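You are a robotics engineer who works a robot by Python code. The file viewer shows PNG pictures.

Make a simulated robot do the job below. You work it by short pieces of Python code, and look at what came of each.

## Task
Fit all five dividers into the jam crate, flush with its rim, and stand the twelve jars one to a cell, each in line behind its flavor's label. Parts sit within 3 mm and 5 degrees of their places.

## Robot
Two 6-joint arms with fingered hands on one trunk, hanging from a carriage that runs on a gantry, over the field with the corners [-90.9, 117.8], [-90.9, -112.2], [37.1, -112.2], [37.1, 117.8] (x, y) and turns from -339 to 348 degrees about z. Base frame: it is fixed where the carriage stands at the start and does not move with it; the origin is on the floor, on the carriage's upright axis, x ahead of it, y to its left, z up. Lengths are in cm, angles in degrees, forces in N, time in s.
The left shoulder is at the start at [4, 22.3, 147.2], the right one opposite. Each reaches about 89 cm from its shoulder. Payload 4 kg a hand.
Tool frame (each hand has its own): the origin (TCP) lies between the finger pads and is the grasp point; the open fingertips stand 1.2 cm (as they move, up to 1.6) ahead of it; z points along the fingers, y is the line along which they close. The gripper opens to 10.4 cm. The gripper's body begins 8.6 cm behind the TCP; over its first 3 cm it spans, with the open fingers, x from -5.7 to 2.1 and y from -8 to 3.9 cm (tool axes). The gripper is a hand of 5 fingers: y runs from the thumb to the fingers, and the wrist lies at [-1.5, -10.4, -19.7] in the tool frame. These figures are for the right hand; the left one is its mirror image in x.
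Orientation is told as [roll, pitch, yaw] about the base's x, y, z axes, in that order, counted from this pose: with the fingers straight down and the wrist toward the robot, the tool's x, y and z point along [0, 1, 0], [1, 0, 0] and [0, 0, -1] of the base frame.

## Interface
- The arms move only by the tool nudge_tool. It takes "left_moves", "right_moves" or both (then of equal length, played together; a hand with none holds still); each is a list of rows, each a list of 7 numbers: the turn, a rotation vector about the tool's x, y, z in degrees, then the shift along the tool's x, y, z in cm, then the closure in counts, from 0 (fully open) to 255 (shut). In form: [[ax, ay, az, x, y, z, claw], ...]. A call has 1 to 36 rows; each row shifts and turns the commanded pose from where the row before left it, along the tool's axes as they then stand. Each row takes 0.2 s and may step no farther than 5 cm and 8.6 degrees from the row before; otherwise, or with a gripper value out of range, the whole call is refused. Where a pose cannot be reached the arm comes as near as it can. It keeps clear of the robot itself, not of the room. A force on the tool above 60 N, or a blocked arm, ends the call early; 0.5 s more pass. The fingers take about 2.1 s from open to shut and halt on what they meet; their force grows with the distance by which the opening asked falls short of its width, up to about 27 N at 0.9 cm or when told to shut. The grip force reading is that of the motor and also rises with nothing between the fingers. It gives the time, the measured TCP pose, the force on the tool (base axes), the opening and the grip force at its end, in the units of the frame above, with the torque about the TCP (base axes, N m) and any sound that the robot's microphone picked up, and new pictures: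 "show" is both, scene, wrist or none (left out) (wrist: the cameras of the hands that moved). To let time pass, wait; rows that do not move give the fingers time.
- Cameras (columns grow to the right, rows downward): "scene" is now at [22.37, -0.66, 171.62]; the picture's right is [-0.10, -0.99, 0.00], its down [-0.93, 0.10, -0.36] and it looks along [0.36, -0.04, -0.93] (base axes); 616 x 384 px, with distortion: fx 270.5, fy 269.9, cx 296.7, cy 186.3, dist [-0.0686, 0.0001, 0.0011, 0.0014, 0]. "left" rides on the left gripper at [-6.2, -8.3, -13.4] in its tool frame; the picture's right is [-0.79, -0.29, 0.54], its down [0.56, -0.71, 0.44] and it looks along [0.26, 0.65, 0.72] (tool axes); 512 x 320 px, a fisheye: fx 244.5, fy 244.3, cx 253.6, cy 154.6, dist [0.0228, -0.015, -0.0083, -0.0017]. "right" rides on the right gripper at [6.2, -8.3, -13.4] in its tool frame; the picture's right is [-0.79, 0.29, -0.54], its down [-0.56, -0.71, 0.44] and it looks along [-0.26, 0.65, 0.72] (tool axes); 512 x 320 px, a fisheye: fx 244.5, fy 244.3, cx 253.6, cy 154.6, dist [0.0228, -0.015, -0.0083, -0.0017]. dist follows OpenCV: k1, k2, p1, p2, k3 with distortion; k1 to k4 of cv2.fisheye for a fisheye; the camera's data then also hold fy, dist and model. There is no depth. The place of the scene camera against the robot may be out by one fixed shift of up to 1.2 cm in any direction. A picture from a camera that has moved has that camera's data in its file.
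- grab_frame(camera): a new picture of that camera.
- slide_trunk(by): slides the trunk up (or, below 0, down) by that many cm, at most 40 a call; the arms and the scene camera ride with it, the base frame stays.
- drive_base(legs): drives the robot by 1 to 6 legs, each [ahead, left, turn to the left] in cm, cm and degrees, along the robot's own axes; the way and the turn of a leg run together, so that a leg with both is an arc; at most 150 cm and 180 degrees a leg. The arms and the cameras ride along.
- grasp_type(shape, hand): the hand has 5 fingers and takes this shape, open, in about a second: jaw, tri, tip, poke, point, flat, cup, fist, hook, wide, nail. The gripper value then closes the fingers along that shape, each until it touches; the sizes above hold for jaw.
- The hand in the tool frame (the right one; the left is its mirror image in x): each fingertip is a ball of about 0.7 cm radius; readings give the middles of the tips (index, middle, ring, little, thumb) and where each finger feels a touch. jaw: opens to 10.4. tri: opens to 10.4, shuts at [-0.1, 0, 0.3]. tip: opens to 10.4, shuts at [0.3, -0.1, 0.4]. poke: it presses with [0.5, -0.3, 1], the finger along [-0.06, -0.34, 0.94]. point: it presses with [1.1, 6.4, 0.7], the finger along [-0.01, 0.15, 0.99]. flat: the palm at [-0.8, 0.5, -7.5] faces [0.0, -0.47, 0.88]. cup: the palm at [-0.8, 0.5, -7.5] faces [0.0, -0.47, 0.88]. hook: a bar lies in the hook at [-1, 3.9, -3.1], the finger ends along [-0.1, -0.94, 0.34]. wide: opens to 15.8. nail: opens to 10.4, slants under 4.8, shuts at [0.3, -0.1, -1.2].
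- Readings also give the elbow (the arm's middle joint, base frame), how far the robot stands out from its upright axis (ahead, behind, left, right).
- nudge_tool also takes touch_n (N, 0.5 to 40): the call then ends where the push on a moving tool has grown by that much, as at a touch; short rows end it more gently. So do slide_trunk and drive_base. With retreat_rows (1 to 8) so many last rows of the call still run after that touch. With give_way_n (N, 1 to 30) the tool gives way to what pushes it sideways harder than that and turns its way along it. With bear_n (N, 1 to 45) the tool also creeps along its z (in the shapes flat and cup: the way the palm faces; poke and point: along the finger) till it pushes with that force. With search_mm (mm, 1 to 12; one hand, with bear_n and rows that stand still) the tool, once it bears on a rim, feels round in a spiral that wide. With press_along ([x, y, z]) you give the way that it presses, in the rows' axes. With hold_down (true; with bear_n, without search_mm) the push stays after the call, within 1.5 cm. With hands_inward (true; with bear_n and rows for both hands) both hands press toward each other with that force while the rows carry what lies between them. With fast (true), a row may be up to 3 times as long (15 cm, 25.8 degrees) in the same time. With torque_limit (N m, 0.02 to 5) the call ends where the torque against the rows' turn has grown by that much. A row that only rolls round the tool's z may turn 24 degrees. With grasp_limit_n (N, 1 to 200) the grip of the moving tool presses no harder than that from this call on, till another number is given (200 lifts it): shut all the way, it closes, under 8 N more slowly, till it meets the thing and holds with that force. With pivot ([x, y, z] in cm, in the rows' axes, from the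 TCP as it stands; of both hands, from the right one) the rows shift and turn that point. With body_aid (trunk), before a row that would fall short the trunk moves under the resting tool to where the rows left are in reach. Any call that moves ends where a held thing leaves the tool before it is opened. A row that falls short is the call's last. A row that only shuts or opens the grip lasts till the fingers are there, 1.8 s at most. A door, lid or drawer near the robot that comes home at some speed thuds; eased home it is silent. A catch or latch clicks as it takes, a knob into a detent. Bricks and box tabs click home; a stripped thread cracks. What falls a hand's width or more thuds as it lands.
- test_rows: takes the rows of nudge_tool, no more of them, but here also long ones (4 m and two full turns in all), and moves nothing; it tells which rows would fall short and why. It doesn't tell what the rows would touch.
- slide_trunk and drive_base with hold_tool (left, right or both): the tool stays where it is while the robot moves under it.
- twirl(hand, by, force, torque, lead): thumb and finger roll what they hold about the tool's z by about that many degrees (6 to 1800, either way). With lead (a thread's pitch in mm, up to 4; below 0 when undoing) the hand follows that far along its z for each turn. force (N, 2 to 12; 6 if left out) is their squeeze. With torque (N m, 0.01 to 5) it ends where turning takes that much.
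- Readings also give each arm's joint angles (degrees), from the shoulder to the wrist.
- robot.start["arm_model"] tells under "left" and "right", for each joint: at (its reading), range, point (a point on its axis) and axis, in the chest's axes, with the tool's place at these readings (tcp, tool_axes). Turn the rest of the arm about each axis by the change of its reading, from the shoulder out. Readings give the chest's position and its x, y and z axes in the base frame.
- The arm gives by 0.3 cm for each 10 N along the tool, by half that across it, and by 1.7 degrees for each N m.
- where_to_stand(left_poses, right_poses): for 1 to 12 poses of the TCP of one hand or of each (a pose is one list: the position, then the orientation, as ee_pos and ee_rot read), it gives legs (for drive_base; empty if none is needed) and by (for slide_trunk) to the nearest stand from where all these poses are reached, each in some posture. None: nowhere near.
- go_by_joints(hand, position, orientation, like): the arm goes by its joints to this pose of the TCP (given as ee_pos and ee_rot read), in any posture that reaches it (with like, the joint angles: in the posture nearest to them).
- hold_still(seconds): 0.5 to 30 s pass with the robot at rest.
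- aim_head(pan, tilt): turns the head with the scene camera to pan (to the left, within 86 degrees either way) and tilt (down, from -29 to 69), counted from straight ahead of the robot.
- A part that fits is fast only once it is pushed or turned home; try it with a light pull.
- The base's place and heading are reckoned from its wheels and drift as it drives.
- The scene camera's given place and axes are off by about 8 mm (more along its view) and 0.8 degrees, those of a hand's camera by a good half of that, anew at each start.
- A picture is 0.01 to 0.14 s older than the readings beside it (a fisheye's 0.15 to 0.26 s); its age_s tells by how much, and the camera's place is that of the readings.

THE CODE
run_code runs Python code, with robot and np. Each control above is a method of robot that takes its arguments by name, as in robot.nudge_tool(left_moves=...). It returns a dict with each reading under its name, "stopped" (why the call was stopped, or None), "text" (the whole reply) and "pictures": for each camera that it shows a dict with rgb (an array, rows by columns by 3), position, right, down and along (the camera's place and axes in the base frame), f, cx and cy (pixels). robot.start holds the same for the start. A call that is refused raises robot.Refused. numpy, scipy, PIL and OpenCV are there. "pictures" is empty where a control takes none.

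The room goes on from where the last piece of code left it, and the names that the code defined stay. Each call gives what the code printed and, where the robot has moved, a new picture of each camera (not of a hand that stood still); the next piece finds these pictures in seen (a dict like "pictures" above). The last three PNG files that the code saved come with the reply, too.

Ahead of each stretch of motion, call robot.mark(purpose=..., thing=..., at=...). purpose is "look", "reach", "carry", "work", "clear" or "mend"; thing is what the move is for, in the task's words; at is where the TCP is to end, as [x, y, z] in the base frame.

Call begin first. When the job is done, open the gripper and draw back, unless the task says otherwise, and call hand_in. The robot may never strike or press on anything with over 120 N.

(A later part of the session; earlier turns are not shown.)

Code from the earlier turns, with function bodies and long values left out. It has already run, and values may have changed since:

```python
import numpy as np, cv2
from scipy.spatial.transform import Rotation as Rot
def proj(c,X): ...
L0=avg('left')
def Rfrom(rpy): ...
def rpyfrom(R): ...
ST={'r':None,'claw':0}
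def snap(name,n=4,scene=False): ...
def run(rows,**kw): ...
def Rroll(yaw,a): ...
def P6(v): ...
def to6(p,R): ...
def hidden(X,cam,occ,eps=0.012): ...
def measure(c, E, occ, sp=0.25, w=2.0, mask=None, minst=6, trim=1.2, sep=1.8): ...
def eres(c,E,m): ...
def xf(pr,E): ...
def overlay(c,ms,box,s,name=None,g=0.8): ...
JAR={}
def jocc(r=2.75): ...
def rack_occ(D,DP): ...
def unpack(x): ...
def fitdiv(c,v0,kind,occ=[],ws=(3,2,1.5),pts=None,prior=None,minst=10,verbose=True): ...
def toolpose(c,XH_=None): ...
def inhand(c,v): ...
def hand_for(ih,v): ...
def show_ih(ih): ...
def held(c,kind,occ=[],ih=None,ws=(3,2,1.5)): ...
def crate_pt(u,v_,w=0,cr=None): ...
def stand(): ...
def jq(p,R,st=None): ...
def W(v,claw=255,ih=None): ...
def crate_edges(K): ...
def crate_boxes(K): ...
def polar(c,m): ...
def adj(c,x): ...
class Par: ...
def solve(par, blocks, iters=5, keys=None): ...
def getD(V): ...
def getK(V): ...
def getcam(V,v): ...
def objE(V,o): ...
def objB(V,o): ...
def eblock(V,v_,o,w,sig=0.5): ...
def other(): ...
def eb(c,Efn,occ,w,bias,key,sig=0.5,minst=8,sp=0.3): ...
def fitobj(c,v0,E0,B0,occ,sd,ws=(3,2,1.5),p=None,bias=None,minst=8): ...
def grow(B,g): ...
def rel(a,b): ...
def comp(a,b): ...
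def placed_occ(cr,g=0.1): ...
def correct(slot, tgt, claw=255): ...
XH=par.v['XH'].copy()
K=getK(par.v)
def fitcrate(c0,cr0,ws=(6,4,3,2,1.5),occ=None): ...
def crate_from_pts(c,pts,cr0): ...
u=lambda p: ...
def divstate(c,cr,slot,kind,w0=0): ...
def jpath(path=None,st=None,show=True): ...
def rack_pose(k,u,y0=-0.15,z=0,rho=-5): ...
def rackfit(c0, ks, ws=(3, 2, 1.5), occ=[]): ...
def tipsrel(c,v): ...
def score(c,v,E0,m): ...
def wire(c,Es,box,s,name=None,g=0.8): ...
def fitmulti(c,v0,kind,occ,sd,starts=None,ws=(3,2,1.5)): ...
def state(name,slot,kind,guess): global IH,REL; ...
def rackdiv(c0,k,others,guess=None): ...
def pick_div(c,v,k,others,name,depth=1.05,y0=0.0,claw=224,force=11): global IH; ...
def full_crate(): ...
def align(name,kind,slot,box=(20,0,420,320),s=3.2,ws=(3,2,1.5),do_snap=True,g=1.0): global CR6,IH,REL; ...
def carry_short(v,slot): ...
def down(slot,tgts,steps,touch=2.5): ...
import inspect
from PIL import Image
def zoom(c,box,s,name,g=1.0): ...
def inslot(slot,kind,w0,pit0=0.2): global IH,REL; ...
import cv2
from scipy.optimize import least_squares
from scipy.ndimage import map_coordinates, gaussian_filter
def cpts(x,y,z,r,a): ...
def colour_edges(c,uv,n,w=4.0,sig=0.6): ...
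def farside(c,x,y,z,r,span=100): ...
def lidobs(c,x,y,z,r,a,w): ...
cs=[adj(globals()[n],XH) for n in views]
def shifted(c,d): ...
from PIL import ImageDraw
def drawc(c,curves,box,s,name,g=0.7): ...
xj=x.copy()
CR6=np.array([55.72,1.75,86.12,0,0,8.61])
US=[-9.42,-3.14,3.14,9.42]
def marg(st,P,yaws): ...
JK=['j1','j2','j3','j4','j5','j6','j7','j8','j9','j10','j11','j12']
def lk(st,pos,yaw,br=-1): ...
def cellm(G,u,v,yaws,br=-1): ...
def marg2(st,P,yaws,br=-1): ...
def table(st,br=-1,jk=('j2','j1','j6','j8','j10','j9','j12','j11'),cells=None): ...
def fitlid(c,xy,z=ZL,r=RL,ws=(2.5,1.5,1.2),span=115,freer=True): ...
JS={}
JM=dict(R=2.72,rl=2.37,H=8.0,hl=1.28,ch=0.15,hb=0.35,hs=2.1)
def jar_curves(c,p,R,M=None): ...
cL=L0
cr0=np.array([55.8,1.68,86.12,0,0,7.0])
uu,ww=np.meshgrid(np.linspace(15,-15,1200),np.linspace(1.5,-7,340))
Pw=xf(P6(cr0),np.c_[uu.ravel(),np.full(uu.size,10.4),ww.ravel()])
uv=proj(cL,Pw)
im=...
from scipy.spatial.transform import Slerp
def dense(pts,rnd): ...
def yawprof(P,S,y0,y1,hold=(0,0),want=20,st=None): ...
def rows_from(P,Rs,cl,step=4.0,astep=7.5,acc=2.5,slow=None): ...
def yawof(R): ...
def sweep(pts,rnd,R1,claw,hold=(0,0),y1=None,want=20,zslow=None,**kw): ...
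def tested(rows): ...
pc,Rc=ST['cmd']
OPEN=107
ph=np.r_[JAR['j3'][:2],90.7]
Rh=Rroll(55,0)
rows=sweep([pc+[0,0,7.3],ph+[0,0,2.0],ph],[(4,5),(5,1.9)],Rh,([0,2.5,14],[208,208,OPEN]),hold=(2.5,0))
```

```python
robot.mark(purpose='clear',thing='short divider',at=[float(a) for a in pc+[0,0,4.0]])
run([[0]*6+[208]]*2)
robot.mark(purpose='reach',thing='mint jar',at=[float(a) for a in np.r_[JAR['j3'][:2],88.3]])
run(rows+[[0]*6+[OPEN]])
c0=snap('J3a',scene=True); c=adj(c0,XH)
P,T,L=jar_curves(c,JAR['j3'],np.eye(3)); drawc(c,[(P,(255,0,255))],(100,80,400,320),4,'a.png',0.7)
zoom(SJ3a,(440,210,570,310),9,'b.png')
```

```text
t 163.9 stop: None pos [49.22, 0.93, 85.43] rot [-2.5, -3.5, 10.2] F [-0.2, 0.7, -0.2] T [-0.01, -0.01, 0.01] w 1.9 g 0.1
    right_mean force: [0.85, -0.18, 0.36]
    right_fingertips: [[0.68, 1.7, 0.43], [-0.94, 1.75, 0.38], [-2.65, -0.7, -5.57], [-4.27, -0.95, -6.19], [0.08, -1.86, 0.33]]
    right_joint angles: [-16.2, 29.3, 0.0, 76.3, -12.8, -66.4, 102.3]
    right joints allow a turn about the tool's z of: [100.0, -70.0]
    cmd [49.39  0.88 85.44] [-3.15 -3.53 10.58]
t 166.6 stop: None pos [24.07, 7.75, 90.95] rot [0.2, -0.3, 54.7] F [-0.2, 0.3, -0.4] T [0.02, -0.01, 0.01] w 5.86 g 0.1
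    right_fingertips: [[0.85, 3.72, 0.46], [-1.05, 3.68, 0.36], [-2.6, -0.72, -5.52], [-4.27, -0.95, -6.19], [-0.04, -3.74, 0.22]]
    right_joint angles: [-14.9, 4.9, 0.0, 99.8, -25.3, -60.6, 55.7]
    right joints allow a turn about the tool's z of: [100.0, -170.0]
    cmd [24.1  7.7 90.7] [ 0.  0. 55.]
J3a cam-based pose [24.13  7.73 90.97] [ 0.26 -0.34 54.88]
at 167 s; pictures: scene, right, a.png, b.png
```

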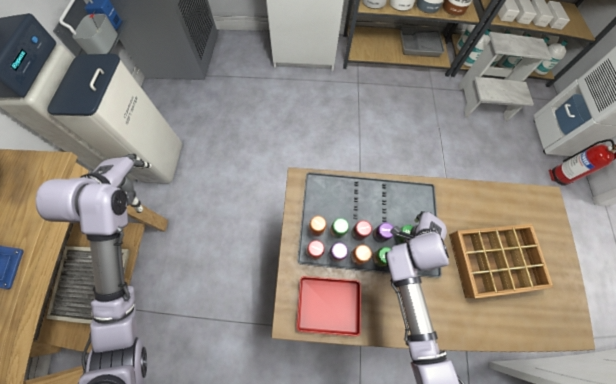

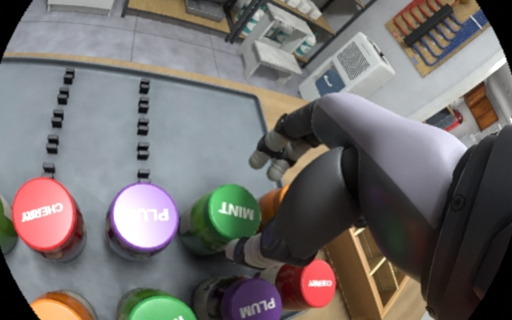

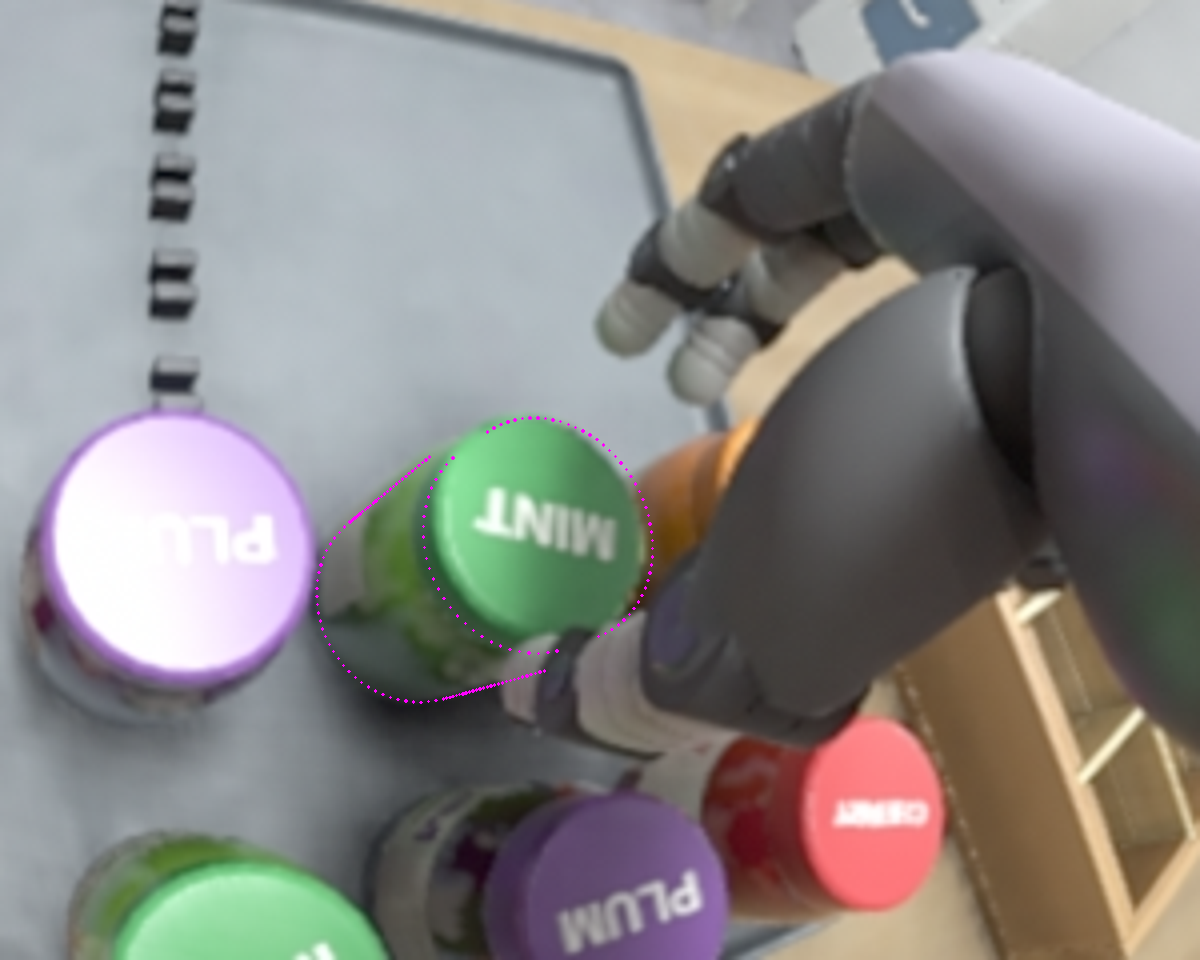

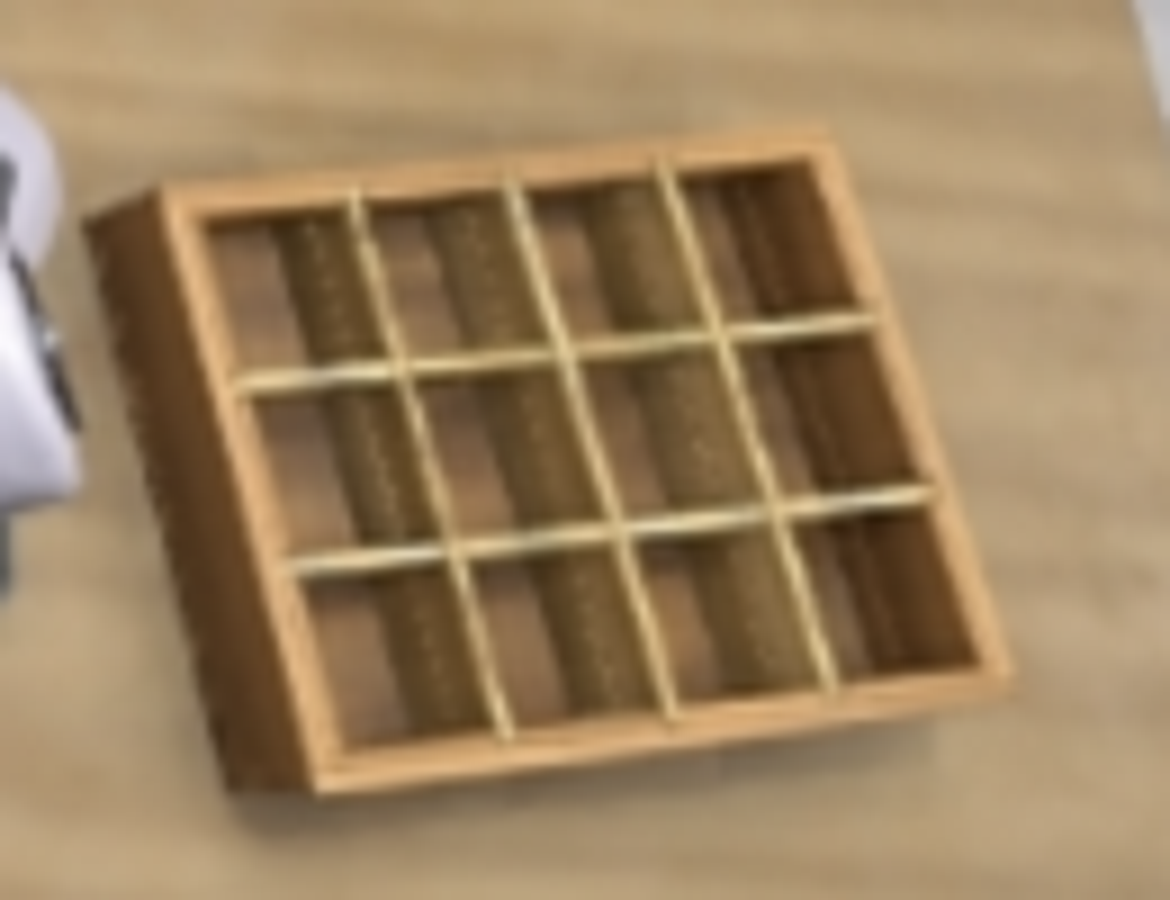

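```python
def polymask(polys,dil):
    m=np.zeros((320,512),np.uint8)
    for p in polys: cv2.fillPoly(m,[np.array(p,np.int32)],1)
    return cv2.dilate(m,cv2.getStructuringElement(cv2.MORPH_ELLIPSE,(2*dil+1,2*dil+1)))>0
THUMB=np.array([(225,252),(230,240),(247,236),(262,232),(272,217),(285,195),(300,170),(337,147),(312,120),(315,100),(345,92),(512,140),(512,320),(430,320),(395,255),(360,225),(320,252),(307,266),(287,266),(262,270),(240,265),(225,259)])
FING=np.array([(249,160),(255,149),(270,131),(285,114),(315,100),(330,140),(300,170),(283,176),(275,181),(267,175),(256,169)])
HM_open=polymask([THUMB,FING],4)
def injar(P,C,jars,r=2.75):
    """is the sight line from C to P blocked by an upright jar (lid-top centre given)?"""
    blk=np.zeros(len(P),bool)
    for j in jars:
        for z,rr in[(j[2]+0.05,2.5)]+[(j[2]-h,r+0.1) for h in(0.8,1.6,2.4,3.2,4.2,5.4,6.6,7.8)]:
            t=(z-P[:,2])/(C[2]-P[:,2]); Qp=P+t[:,None]*(C-P); blk|=(t>0)&(np.hypot(Qp[:,0]-j[0],Qp[:,1]-j[1])<rr)
    return blk
def jarR(v): return Rot.from_euler('xy',v[3:5],degrees=True).as_matrix()
def fitjar(c,v0,sig,mask,others=(),ws=(4,2.5,1.5),prior=None,gmin=7,extra=None):
    v=np.array(v0,float); prior=v.copy() if prior is None else prior; sig=np.array(sig,float)
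    for w in ws:
        P,T,L=jar_curves(c,v[:3],jarR(v)); uv=proj(c,P); tg=proj(c,P+0.02*T)-uv; n=np.c_[tg[:,1],-tg[:,0]]; n/=np.linalg.norm(n,axis=1)[:,None]
        off,g=colour_edges(c,uv,n,w); ui=np.clip(uv.round().astype(int),0,[511,319])
        ok=(uv[:,0]>4)&(uv[:,0]<507)&(uv[:,1]>4)&(uv[:,1]<315)&(g>gmin)&~mask[ui[:,1],ui[:,0]]&~injar(P,c['position'],others)&(abs(off)<w-0.05)
        if extra is not None: ok&=extra(P)
        Pl=(P[ok]-v[:3])@jarR(v); obs=(uv+off[:,None]*n)[ok]; nn=n[ok]; wt=np.clip(g[ok]/25,0.4,1)*np.where(L[ok]<2,0.8,1)
        f=lambda x: np.r_[((proj(c,Pl@jarR(x).T+x[:3])-obs)*nn).sum(1)*wt,(x-prior)/sig*1.0]
        s=least_squares(f,v,loss='soft_l1',f_scale=0.35); v=s.x
    r=abs(s.fun[:-5]/wt); sd=np.sqrt(np.diag(np.linalg.inv(s.jac.T@s.jac)))
    return v,dict(P=Pl@jarR(v).T+v[:3],obs=obs,med=np.median(r),n=np.bincount(L[ok],minlength=5),sd=sd,good=(r<0.7).mean())
def showjar(c,o,box=(130,100,330,300),s=5,name='a.png',more=(),g=0.7):
    drawc(c,[(o['P'],(255,0,255))]+list(more),box,s,name,g); im=Image.open(name); d=ImageDraw.Draw(im)
    for u in (o['obs']-box[:2]+0.5)*s: d.ellipse([u[0]-1,u[1]-1,u[0]+1,u[1]+1],fill=(0,255,255))
    im.save(name)
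def hover_fit(c0,k):
    c=adj(c0,XH); v,o=fitjar(c,np.r_[JAR[k],0,0],[.4,.4,.08,.15,.15],HM_open,[JAR[j] for j in JAR if j!=k])
    pt,Rt=toolpose(c); print(k,v.round(2),'med',round(o['med'],2),o['n'],'lid in tool',((v[:3]-pt)@Rt).round(2)); showjar(c,o); return c,v
c,v=hover_fit(J3a,'j3')
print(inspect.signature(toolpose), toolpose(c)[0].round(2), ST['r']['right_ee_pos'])
```

```text
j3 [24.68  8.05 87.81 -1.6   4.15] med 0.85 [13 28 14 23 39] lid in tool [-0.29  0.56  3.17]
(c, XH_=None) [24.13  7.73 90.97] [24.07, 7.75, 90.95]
at 167 s; pictures: a.png
```

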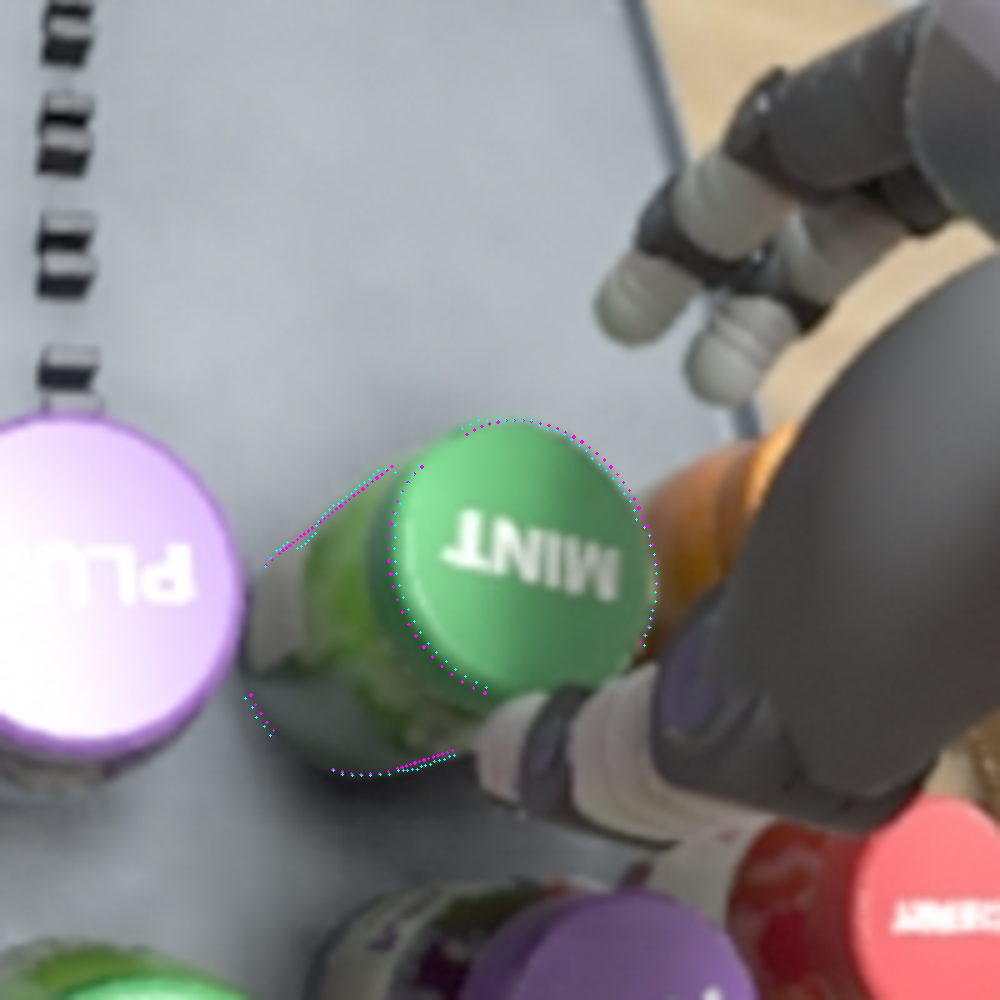

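```python
JM.update(zt=0.22,zf=0.08,rf=2.33)
def jar_curves(c,p,R,M=None):
    M=M or JM; C=(c['position']-p)@R; rho=np.hypot(*C[:2]); f0=np.arctan2(C[1],C[0]); P=[];T=[];L=[]
    def arc(r,z,a,l):
        P.append(np.c_[r*np.cos(a),r*np.sin(a),np.full(len(a),z)]); T.append(np.c_[-np.sin(a),np.cos(a),0*a]); L.extend([l]*len(a))
    if rho>M['R']+0.2:
        d=np.arccos(M['R']/rho); z=np.arange(-M['H']+M['hb']+0.1,-M['hs'],0.2)
        for s,l in((1,0),(-1,1)):
            a=f0+s*d; P.append(np.c_[np.full(len(z),M['R']*np.cos(a)),np.full(len(z),M['R']*np.sin(a)),z]); T.append(np.tile([0,0,1.],(len(z),1))); L.extend([l]*len(z))
        arc(M['R'],-M['H']+M['hb'],f0+np.linspace(-d,d,33)*0.95,2)
    dl=np.arccos(min(M['rl']/rho,1))
    arc(M['rl'],-M['zt'],f0+np.linspace(-dl,dl,29)*0.8,3)
    arc(M['rf'],-M['zf'],f0+np.pi+np.linspace(-1,1,45)*(np.pi-dl)*0.95,4)
    return np.vstack(P)@R.T+p,np.vstack(T)@R.T,np.array(L)
def fitjar(c,v0,sig,mask,others=(),ws=(3.5,2.2,1.5),prior=None,gmin=7,extra=None):
    v=np.array(v0,float); prior=v.copy() if prior is None else prior; sig=np.array(sig,float)
    for w in ws:
        P,T,L=jar_curves(c,v[:3],jarR(v)); uv=proj(c,P); tg=proj(c,P+0.02*T)-uv; n=np.c_[tg[:,1],-tg[:,0]]; n/=np.linalg.norm(n,axis=1)[:,None]
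        ctr=proj(c,((P-v[:3])@jarR(v)*[0.9,0.9,1])@jarR(v).T+v[:3]); n*=np.sign(((uv-ctr)*n).sum(1))[:,None]
        off,g=colour_edges(c,uv,n,w); ui=np.clip(uv.round().astype(int),0,[511,319])
        ok=(uv[:,0]>4)&(uv[:,0]<507)&(uv[:,1]>4)&(uv[:,1]<315)&(g>gmin)&~mask[ui[:,1],ui[:,0]]&~injar(P,c['position'],others)&(abs(off)<w-0.05)
        if extra is not None: ok&=extra(P)
        Pl=(P[ok]-v[:3])@jarR(v); obs=(uv+off[:,None]*n)[ok]; nn=n[ok]; wt=np.clip(g[ok]/25,0.4,1)*np.where(L[ok]<2,0.8,1)
        e=lambda x: ((proj(c,Pl@jarR(x).T+x[:3])-obs)*nn).sum(1)
        wr=np.ones(len(wt))
        for it in range(4):
            s=least_squares(lambda x: np.r_[e(x)*wt*wr/1.0,(x-prior)/sig],v); v=s.x; wr=1/np.sqrt(1+(e(v)/0.6)**2)
    r=e(v); sd=np.sqrt(np.diag(np.linalg.inv(s.jac.T@s.jac)))
    return v,dict(P=Pl@jarR(v).T+v[:3],obs=obs,med=np.median(abs(r)),n=np.bincount(L[ok],minlength=5),sd=sd,out=[round(float(np.median(-r[L[ok]==l])),2) if (L[ok]==l).any() else None for l in range(5)])
def hover_fit(c0,k,show=True):
    c=adj(c0,XH); v,o=fitjar(c,np.r_[JAR[k],0,0],[.4,.4,.06,.1,.1],HM_open,[JAR[j] for j in JAR if j!=k])
    pt,Rt=toolpose(c); print(k,v.round(2),'med',round(o['med'],2),o['n'],o['out'],'lid in tool',((v[:3]-pt)@Rt).round(2))
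    if show: showjar(c,o)
    return c,v
for k in('j5','j7','j4','j2'): hover_fit(J3a,k,False); print('   was',JAR[k].round(2))
c,v=hover_fit(J3a,'j3')
```

```text
j5 [16.87  8.05 88.52 -0.03 -0.01] med 0.93 [28 28 25 29 45] [0.31, 1.49, -0.23, -0.21, -1.32] lid in tool [ 6.11 -3.93  2.46]
   was [16.8   7.92 88.58]
j7 [ 9.48  8.14 88.53 -0.04 -0.05] med 0.7 [28 27 33 29 45] [0.03, -0.09, 0.84, -1.44, -0.48] lid in tool [12.21 -8.11  2.45]
   was [ 9.63  8.19 88.58]
j4 [23.8  -0.21 88.57 -0.01  0.01] med 0.64 [ 0 23 16 17 25] [None, -0.1, -0.58, -0.24, 0.11] lid in tool [-4.31 -6.7   2.34]
   was [23.74 -0.1  88.58]
j2 [30.99 -0.21 88.57  0.01  0.01] med 0.2 [15  0  0 22 42] [-0.11, None, None, -0.11, -0.08] lid in tool [-10.19  -2.57   2.34]
   was [30.94 -0.25 88.58]
j3 [23.94  7.75 88.56 -0.02  0.  ] med 0.26 [14 28 15 23 37] [0.09, -0.3, 0.08, -0.07, 0.02] lid in tool [ 0.16 -0.11  2.41]
at 167 s; pictures: a.png
```

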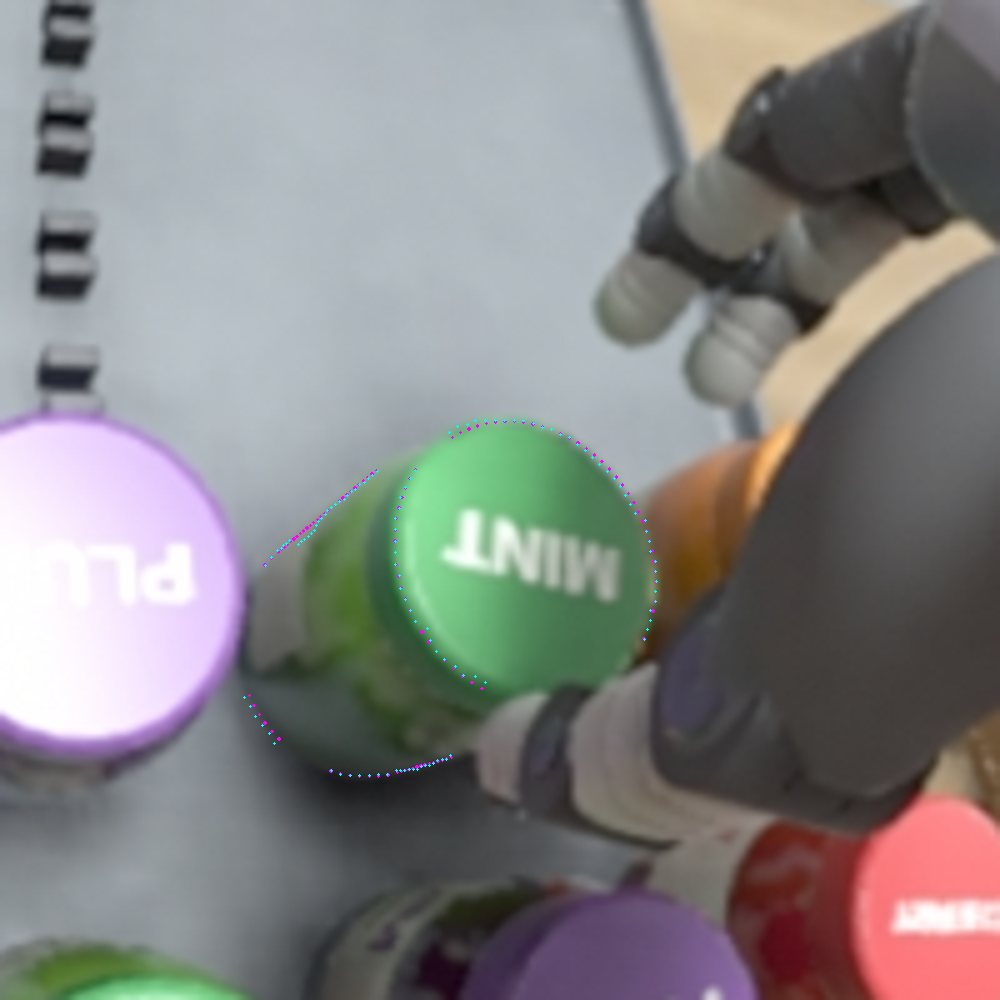

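```python
LID_T=np.array([-0.06,0.05,-0.37]); RHO=-1.0
def grab(c,v,claw=OPEN,force=10):
    pt,Rt=toolpose(c); pc,Rc=ST['cmd']; Rn=Rroll(yawof(Rc),RHO); d=(v[:3]-Rt@LID_T)-pt
    P,S=dense([pc,pc+d*[1,1,0.5],pc+d],0.6); t=np.clip(S/S[-1]*2,0,1); Rs=Slerp([0,1],Rot.from_matrix([Rc,Rn]))(t).as_matrix()
    rows=rows_from(P,Rs,np.full(len(P),claw),step=1.2,acc=1.2); print(len(rows),d.round(2))
    run(rows); 
    return run([[0]*6+[175]]*2,grasp_limit_n=force)
grab(c,v)
c0=snap('J3b'); c=adj(c0,XH); P,T,L=jar_curves(c,v[:3],np.eye(3)); drawc(c,[(P,(255,0,255))],(130,100,330,300),5,'a.png',0.7)
```

```text
4 [-0.27  0.01 -2.78]
t 167.8 stop: None pos [23.85, 7.81, 88.06] rot [0.3, -1.1, 54.9] F [0.5, -0.7, 0.0] T [-0.03, -0.01, 0.01] w 5.86 g 0.0
    right_fingertips: [[0.85, 3.72, 0.46], [-1.05, 3.68, 0.36], [-2.6, -0.72, -5.52], [-4.27, -0.95, -6.19], [-0.04, -3.74, 0.22]]
    right_joint angles: [-14.2, 4.1, 0.0, 93.1, -28.4, -54.9, 59.1]
    right joints allow a turn about the tool's z of: [130.0, -200.0]
    cmd [23.83  7.71 87.92] [ 0. -1. 55.]
t 169.3 stop: None pos [23.84, 7.8, 88.06] rot [0.3, -1.1, 54.9] F [0.0, -0.2, 0.2] T [0.02, 0.01, -0.02] w 3.92 g 10.0
    right_mean force: [-0.04, -0.19, 0.21]
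    right_fingertips: [[0.8, 2.77, 0.43], [-0.91, 2.67, 0.4], [-2.62, -0.71, -6.08], [-4.26, -1.07, -6.63], [-0.09, -2.88, 0.31]]
    right_touch: [[0.78, 2.32, 0.39], [-0.88, 2.17, 0.44], -, -, [-0.01, -2.4, 0.32]]
    right_joint angles: [-14.2, 4.1, 0.0, 93.1, -28.5, -54.9, 59.1]
    right joints allow a turn about the tool's z of: [130.0, -200.0]
    cmd [23.83  7.71 87.92] [ 0. -1. 55.]
J3b cam-based pose [24.09  7.8  88.  ] [ 0.18 -1.   54.87]
at 169 s; pictures: scene, right, a.png
```

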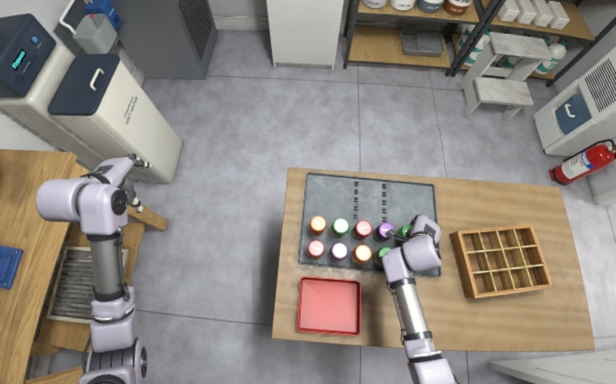

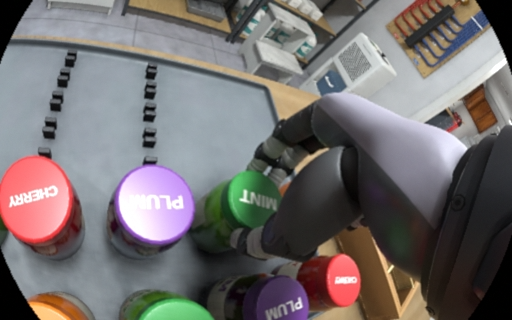

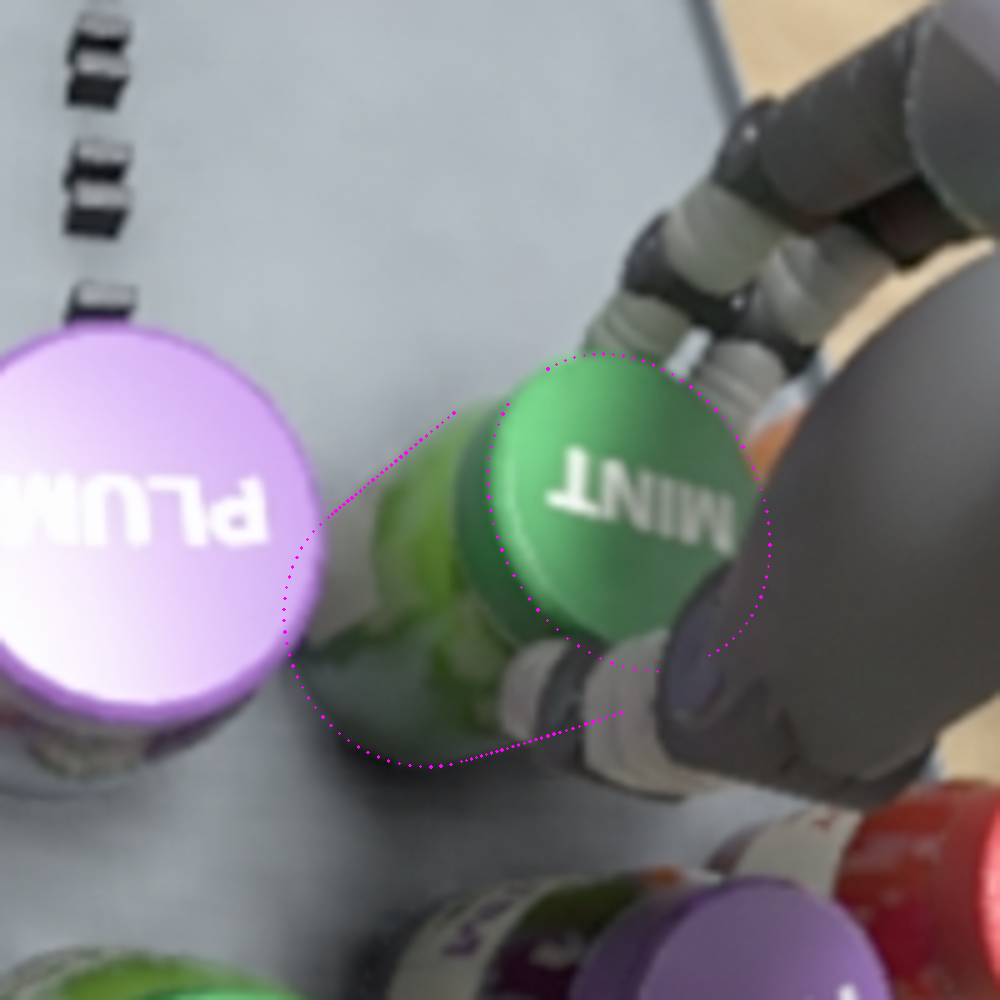

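```python
TH2=np.array([(230,238),(234,230),(250,228),(263,225),(270,215),(284,198),(296,178),(320,155),(312,120),(315,100),(345,92),(512,140),(512,320),(430,320),(395,255),(360,225),(320,252),(304,262),(264,261),(244,254),(231,246)])
HM_grip=polymask([TH2],3)
INCR={}   # jars standing in the crate: name -> (u,v)
def crjars(cr=None):
    return [xf(P6(CR6 if cr is None else cr),np.array([[u,v,2.96]]))[0] for u,v in INCR.values()]
def held_fit(c,v0,sig=(.25,.25,.12,2,2),others=(),extra=None):
    global JH
    v,o=fitjar(c,v0,sig,HM_grip,others,extra=extra); pt,Rt=toolpose(c); JH=((v[:3]-pt)@Rt,jarR(v)[:,2]@Rt)
    print('held',v.round(2),'sd',o['sd'].round(2),'med',round(o['med'],2),o['n'],o['out'],'| in tool',JH[0].round(2),'axis',np.degrees(JH[1][:2]).round(1),'bottom',(JH[0]-8*JH[1]).round(2)); return v,o
def clearance(k=None,held=True):
    P=np.array([ST['cmd'][0]]+[p for p,R in ST['path']]); t=np.linspace(0,len(P)-1,len(P)*8); P=np.c_[[np.interp(t,np.arange(len(P)),P[:,i]) for i in range(3)]].T
    best=9
    for j in [JAR[n] for n in JAR if n!=k]+crjars():
        d=np.hypot(*(P[:,:2]-j[:2]).T); zb=P[:,2]-7.6
        best=min(best,np.maximum(d-2.69-2.37,zb-j[2]).min(),np.maximum(d-5.38,zb-(j[2]-1.6)).min())
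    print('least clearance to other jars',round(best,2)); return best
def hand_for_jar(bottom,yaw):
    R=Rroll(yaw,RHO); ax=R@JH[1]; rv=np.cross(ax,[0,0,1.]); R=Rot.from_rotvec(rv).as_matrix()@R
    return bottom-R@(JH[0]-8*JH[1]),R
ZT=98.0
def carry_rows(k,cell,yaw,via=None):
    pc,Rc=ST['cmd']; p1,R1=hand_for_jar(crate_pt(*cell,0.75),yaw)
    pts=[np.r_[pc[:2],ZT]]+([np.r_[via,ZT]] if via is not None else [])+[np.r_[p1[:2],ZT],p1]
    rows=sweep(pts,[(3.5,5)]+([12] if via is not None else [])+[(4,2.5)],R1,175,hold=(1.5,1.0),zslow=(9,2.6,3.5,1.6),acc=(2.2,1.6)); clearance(k); return rows
vj,o=held_fit(c,v,sig=(.2,.2,.12,.5,.5),others=[JAR[j] for j in JAR if j!='j3']); showjar(c,o)
rows=carry_rows('j3',(-9.42,0),5)
for (p,R),w in zip(ST['path'],rows): print(p.round(1),rpyfrom(R).round(1),w[6])
t=tested(rows)
assert 'every row is in reach' in t
robot.mark(purpose='carry',thing='mint jar',at=[float(a) for a in crate_pt(-9.42,0,2.5)])
run(rows+[[0]*6+[175]]); JPICK={'j3':JAR.pop('j3')}
c0=snap('J3c'); c=adj(c0,XH); pt,Rt=toolpose(c)
def guess_held(c):
    pt,Rt=toolpose(c); a=Rt@JH[1]; return np.r_[pt+Rt@JH[0],-np.degrees(a[1]),np.degrees(a[0])]
vj,o=held_fit(c,guess_held(c)); showjar(c,o,name='b.png')
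```

```text
held [24.03  7.78 88.52 -0.01  0.38] sd [0.05 0.04 0.08 0.34 0.35] med 0.26 [ 8 25 13 20 26] [-0.06, -0.0, 0.09, -0.19, -0.21] | in tool [ 0.04 -0.04 -0.52] axis [-0.1  1.2] bottom [ 0.06 -0.21  7.48]
14 rows; margins [23, 23, 22, 22, 26, 31, 31, 31, 29, 29, 29, 30, 30, 30] max dq [ 3.  7.  4.  6.  6. 10.]
least clearance to other jars 0.97
[23.8  7.7 88.7] [-0.  -1.  54.6] 175
[23.8  7.7 90.6] [-0. -1. 53.] 175
[23.8  7.7 93.1] [-0.  -1.  50.2] 175
[24.   7.7 95.6] [-0.  -1.  46.6] 175
[25.7  7.1 97.5] [-0.  -1.1 43.2] 175
[29.1  6.  98. ] [-0.1 -1.1 39.5] 175
[32.8  4.8 98. ] [-0.1 -1.1 35.1] 175
[36.4  3.6 98. ] [-0.1 -1.1 28.2] 175
[40.   2.4 98. ] [-0.1 -1.2 21.1] 175
[43.3  1.3 98. ] [-0.1 -1.2 14.8] 175
[45.2  0.7 97.5] [-0.1 -1.2 10.9] 175
[46.3  0.4 96.5] [-0.1 -1.2  8. ] 175
[46.5  0.3 95. ] [-0.1 -1.2  5.7] 175
[46.5  0.3 94.4] [-0.1 -1.2  5. ] 175
every row is in reach
right fingertips at the last pose, as now bent (base frame): [[49.2, 1.4, 94.0], [49.1, -0.4, 94.0], [45.8, -2.3, 100.4], [45.7, -3.9, 101.0], [43.6, 0.0, 94.0]]
t 172.7 stop: None pos [46.42, 0.41, 94.39] rot [0.3, -0.9, 4.7] F [-0.3, 0.0, -2.4] T [-0.02, -0.02, 0.02] w 3.92 g 9.8
    right_fingertips: [[0.8, 2.77, 0.43], [-0.95, 2.68, 0.47], [-2.77, -0.52, -6.44], [-4.31, -0.78, -6.92], [-0.09, -2.88, 0.31]]
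    right_touch: [[0.69, 2.32, 0.42], [-0.92, 2.25, 0.45], -, -, [-0.03, -2.46, 0.34]]
    right_joint angles: [-25.6, 38.5, 0.0, 100.9, -1.3, -84.1, 110.5]
    right joints allow a turn about the tool's z of: [60.0, -80.0]
    cmd [46.46  0.3  94.35] [-0.13 -1.23  5.  ]
J3c cam-based pose [46.63  0.37 94.41] [ 0.28 -0.97  4.7 ]
held [46.59  0.46 94.95 -0.01  0.94] sd [0.06 0.02 0.08 0.24 0.35] med 0.25 [ 8 28 33 20 26] [0.29, -0.08, -0.05, 0.01, -0.15] | in tool [ 0.09 -0.02 -0.53] axis [0.2 1.9] bottom [ 0.06 -0.29  7.46]
at 173 s; pictures: scene, right, a.png, b.png
```

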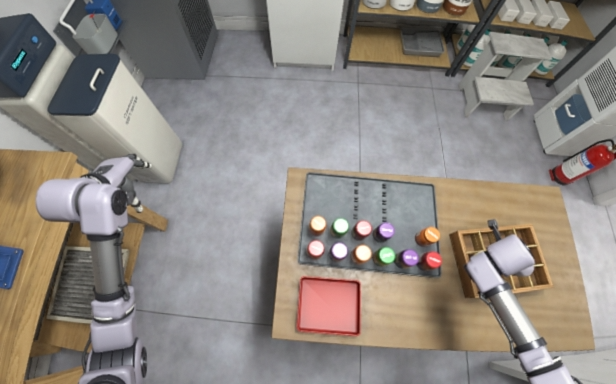

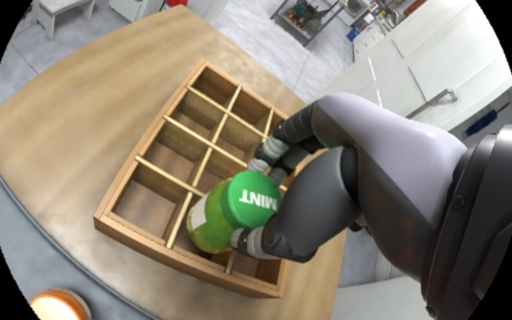

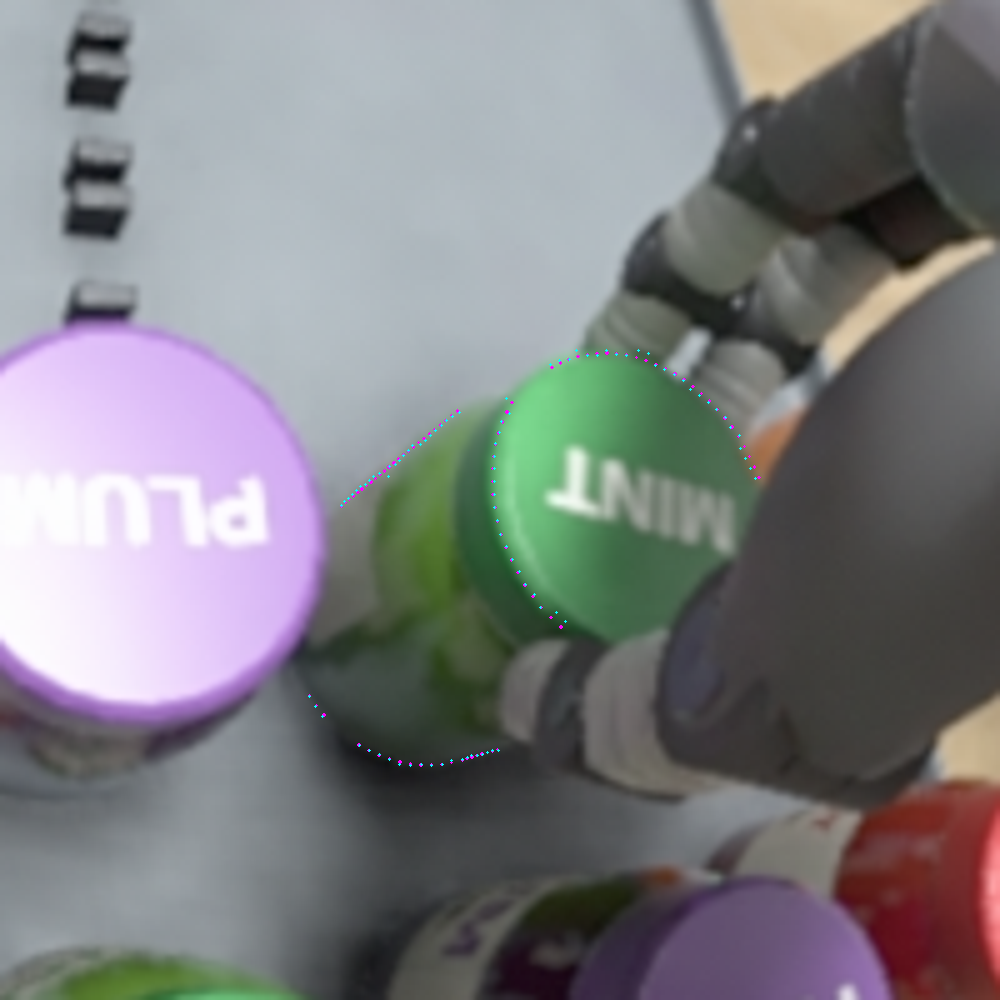

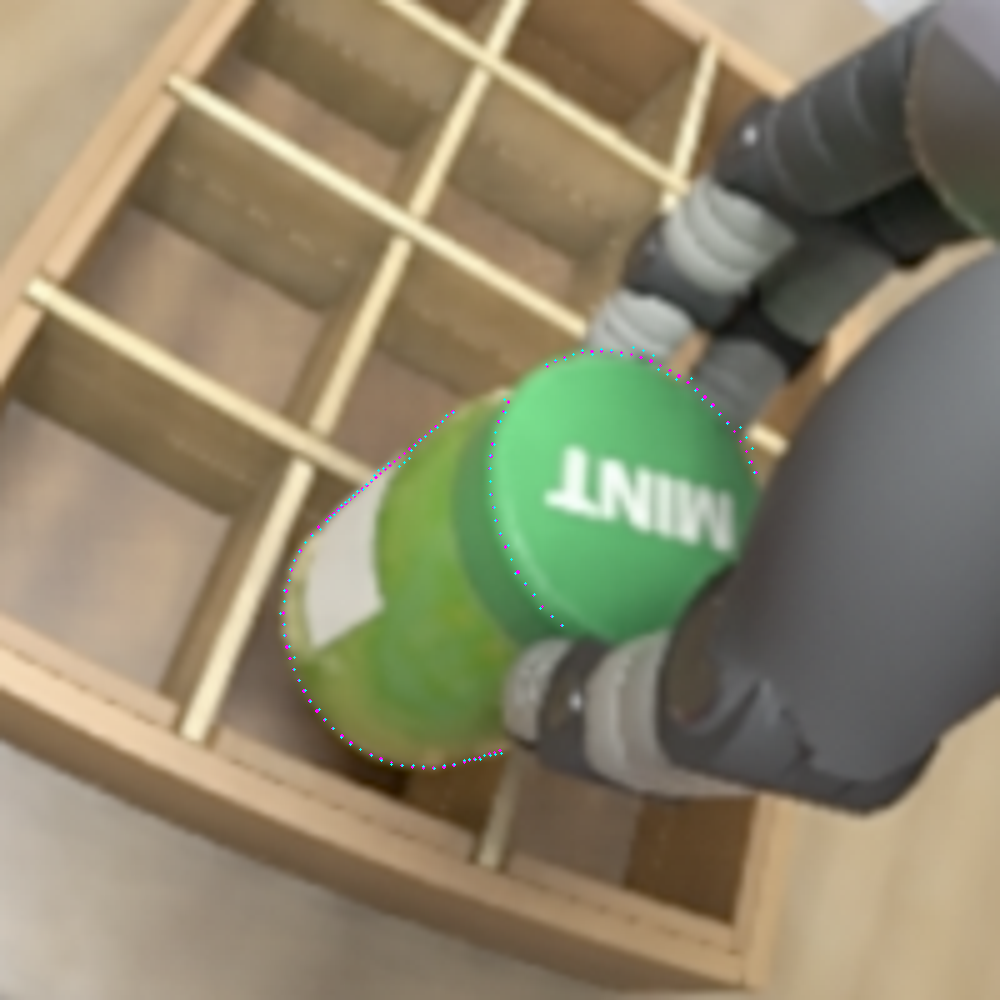

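```python
print(jocc(2.8)[0])
def jar_occ(p,r=2.9):
    o=jocc(r)[0] if False else None
    return o
```

```text
('cyl', (array([-4.72900713,  8.71358781,  0.        ]), array([[1., 0., 0.],
       [0., 1., 0.],
       [0., 0., 1.]])), (2.8, 80, 88.19999999999999))
(c, v0, E0, B0, occ, sd, ws=(3, 2, 1.5), p=None, bias=None, minst=8) ('BIAS', 'int', 'Par', 'add', 'measure', 'xf', 'P6', 'v', 'polar', 'solve', 'copy', 'sd')
at 173 s; pictures: none, as the robot has not moved
```

```python
JZ=88.6
def cyl(p,r=2.95): return ('cyl',(np.r_[p[:2],0.],np.eye(3)),(r,p[2]-8.2,p[2]+0.2))
def crate_fit(c,extra=(),ws=(3,2,1.5),starts=((0,0),(.2,0),(-.2,0),(0,.2),(0,-.2))):
    Ec=full_crate(); Bc=crate_boxes(K); best=None
    for d in starts:
        cr=CR6+np.r_[d,0,0,0,0]
        for w in ws:
            cr,sd,m,q=fitobj(c,cr,Ec,Bc,list(extra)+[cyl(j,3.1) for j in crjars(cr)]+placed_occ(cr,0.0),[.3,.3,.15,.15,.15,1],ws=(w,),p=np.r_[CR6[:3],0,0,CR6[5]])
        sc=score(c,cr,Ec,m)
        if best is None or sc>best[0]: best=(sc,cr,m,q)
    return best[1:]
def over_cell(name,cell,do_snap=True,box=(60,40,360,320)):
    global CELLREL
    c0=snap(name) if do_snap else globals()[name]; c=adj(c0,XH); v,o=held_fit(c,guess_held(c),others=crjars())
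    cr,m,q=crate_fit(c,[cyl(v[:3])]); p,R=P6(cr); ax=jarR(v)[:,2]
    b=(v[:3]-8*ax-p)@R-[cell[0],cell[1],0]; t=(v[:3]-p)@R-[cell[0],cell[1],0]
    print('crate',cr.round(2),np.round(q,2)); print('foot to cell',b.round(2),'lid',t.round(2)); ST['c']=c; ST['crv']=cr; ST['jv']=v
    overlay(c,[m],box,3.6,'a.png',g=0.9); showjar(c,o,name='b.png',s=4); CELLREL=(b,t); return b,t
over_cell('J3c',(-9.42,0),do_snap=False)
```

```text
held [46.59  0.46 94.95 -0.05  0.95] sd [0.06 0.02 0.08 0.24 0.35] med 0.25 [ 8 28 33 20 27] [0.26, -0.1, -0.06, 0.02, -0.12] | in tool [ 0.09 -0.02 -0.54] axis [0.2 1.9] bottom [ 0.06 -0.29  7.45]
crate [55.69  1.71 86.13 -0.1  -0.14  8.62] [146.34 880.     0.34]
foot to cell [0.1  0.14 0.85] lid [0.26 0.11 8.85]
at 173 s; pictures: a.png, b.png
```

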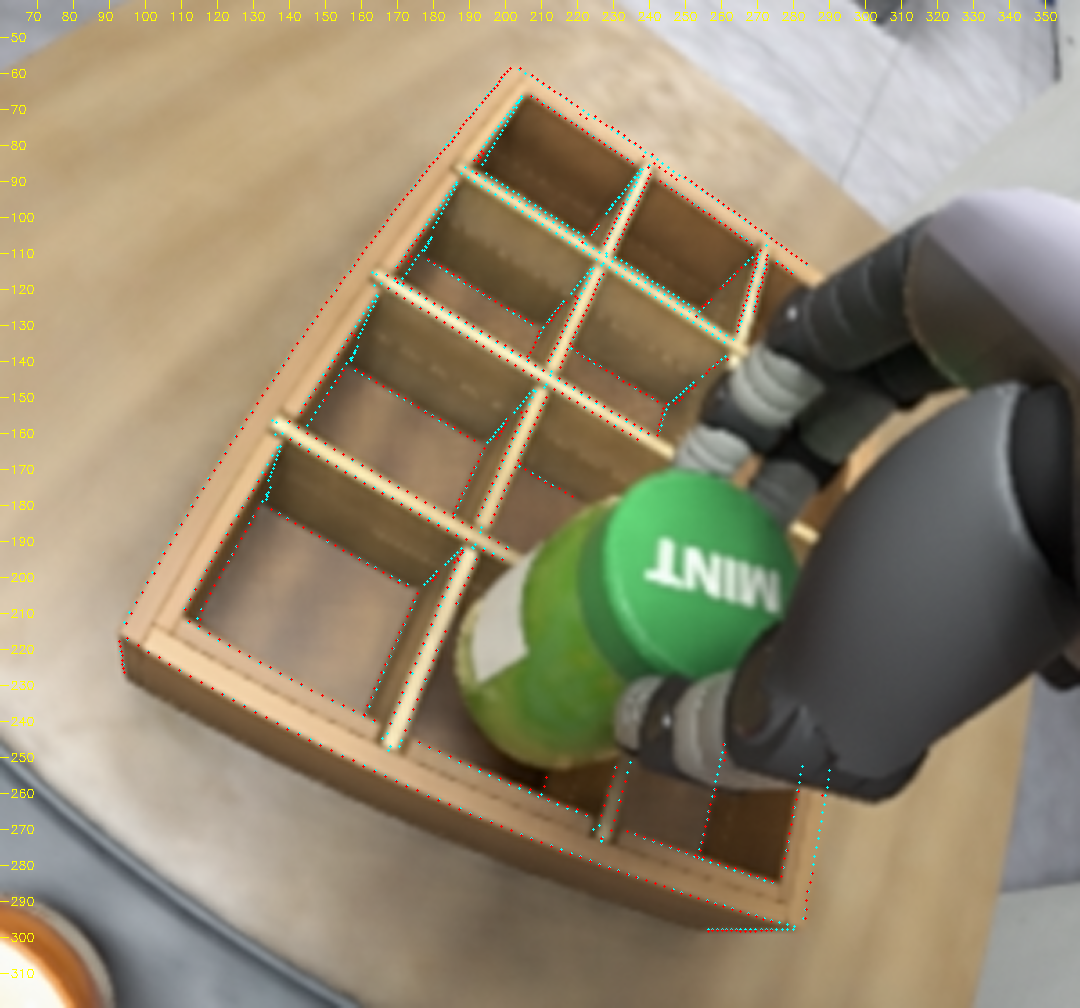

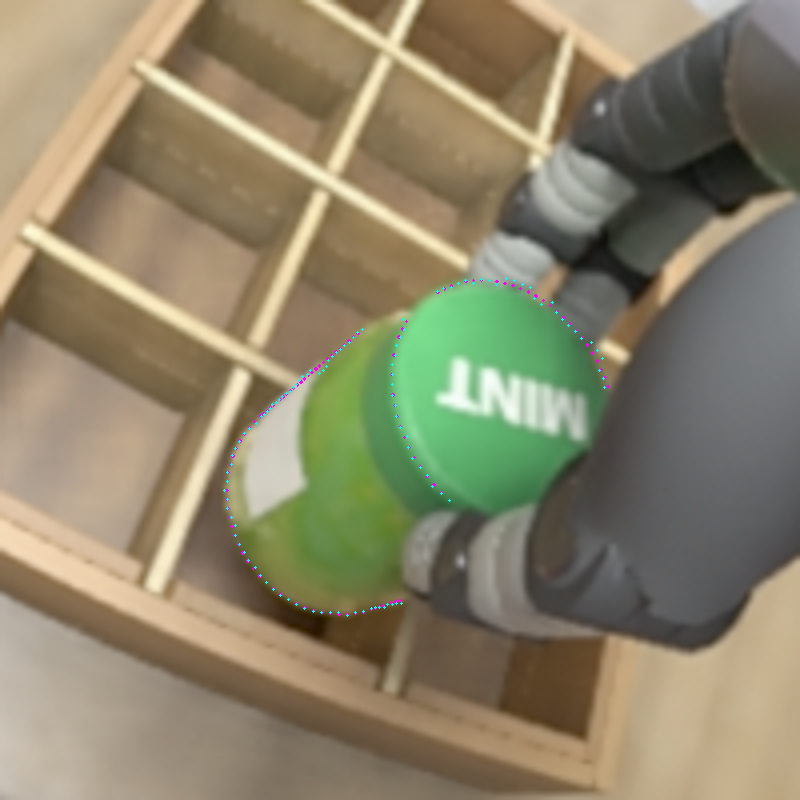

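```python
def lower_jar(cell,touch=3.0,tiltgain=0.6):
    b,t=CELLREL; pcr,Rcr=P6(CR6); pc,Rc=ST['cmd']
    ax=Rcr@((t-b)/8); rv=np.cross(ax,[0,0,1.])*tiltgain; dR=Rot.from_rotvec(rv).as_matrix()
    foot=pc+Rc@(JH[0]-8*JH[1]); f1=foot+Rcr@np.array([-b[0],-b[1],0]); R1=dR@Rc; p1=f1-R1@(JH[0]-8*JH[1])
    h=b[2]; zs=[-(h-0.45)*0.5,-(h-0.45),-(h-0.1),-(h+0.3)]+list(-np.arange(h+0.8,h+4.6,0.5))+[-(h+4.6),-(h+4.85),-(h+5.05),-(h+5.25),-(h+5.45)]
    P=[pc+(p1-pc)*(0.6 if i==0 else 1)+[0,0,z] for i,z in enumerate(zs)]; rows=[]; p,R=pc,Rc
    for i,q in enumerate(P):
        Q=Rot.from_rotvec(rv*(0.6 if i==0 else 1)).as_matrix()@Rc
        rows.append([float(x) for x in np.r_[np.degrees(Rot.from_matrix(R.T@Q).as_rotvec()),R.T@(q-p)]]+[175]); p,R=q,Q
    z0=ST['r']['right_ee_pos'][2]; r=run(rows,touch_n=touch); print('foot depth by readings',round(h-(z0-r['right_ee_pos'][2]),2)); return r
lower_jar((-9.42,0))
over_cell('J3d',(-9.42,0))
```

```text
t 176.5 stop: stopped in row 16 (right hand): the force on the tool changed by as much as was asked; the commanded pose now lies on the row's line, as far along as the tool got pos [46.37, 0.01, 88.69] rot [0.3, -1.9, 4.6] F [-0.2, -0.4, -0.9] T [0.03, 0.05, 0.04] w 4.04 g 10.2
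    right_fingertips: [[0.8, 2.77, 0.43], [-0.95, 2.68, 0.47], [-2.75, -0.42, -6.65], [-4.28, -0.67, -7.01], [0.01, -2.81, 0.23]]
    right_touch: [[0.69, 2.33, 0.37], [-0.85, 2.24, 0.45], -, -, [0.01, -2.24, 0.34]]
    right_joint angles: [-20.7, 29.9, 0.0, 88.7, -10.1, -75.9, 108.0]
    right joints allow a turn about the tool's z of: [90.0, -80.0]
    stopped in row 16 (right hand): the force on the tool changed by as much as was asked; the commanded pose now lies on the row's line, as far along as the tool got
    cmd [46.29  0.15 88.69] [-0.21 -1.89  5.  ]
foot depth by readings -4.85
J3d cam-based pose [46.43  0.03 88.6 ] [ 0.36 -1.93  4.88]
held [46.42  0.12 89.13 -0.19  0.54] sd [0.06 0.02 0.07 0.29 0.37] med 0.46 [ 0 28 29 20 27] [None, 0.07, -0.0, -0.01, -0.21] | in tool [ 0.09  0.01 -0.53] axis [0.5 2.5] bottom [ 0.02 -0.33  7.46]
crate [55.76  1.76 86.   -0.08 -0.09  8.74] [155.91 792.     0.38]
foot to cell [-0.15 -0.22 -4.85] lid [-0.06 -0.21  3.15]
at 176 s; pictures: scene, right, a.png, b.png
```

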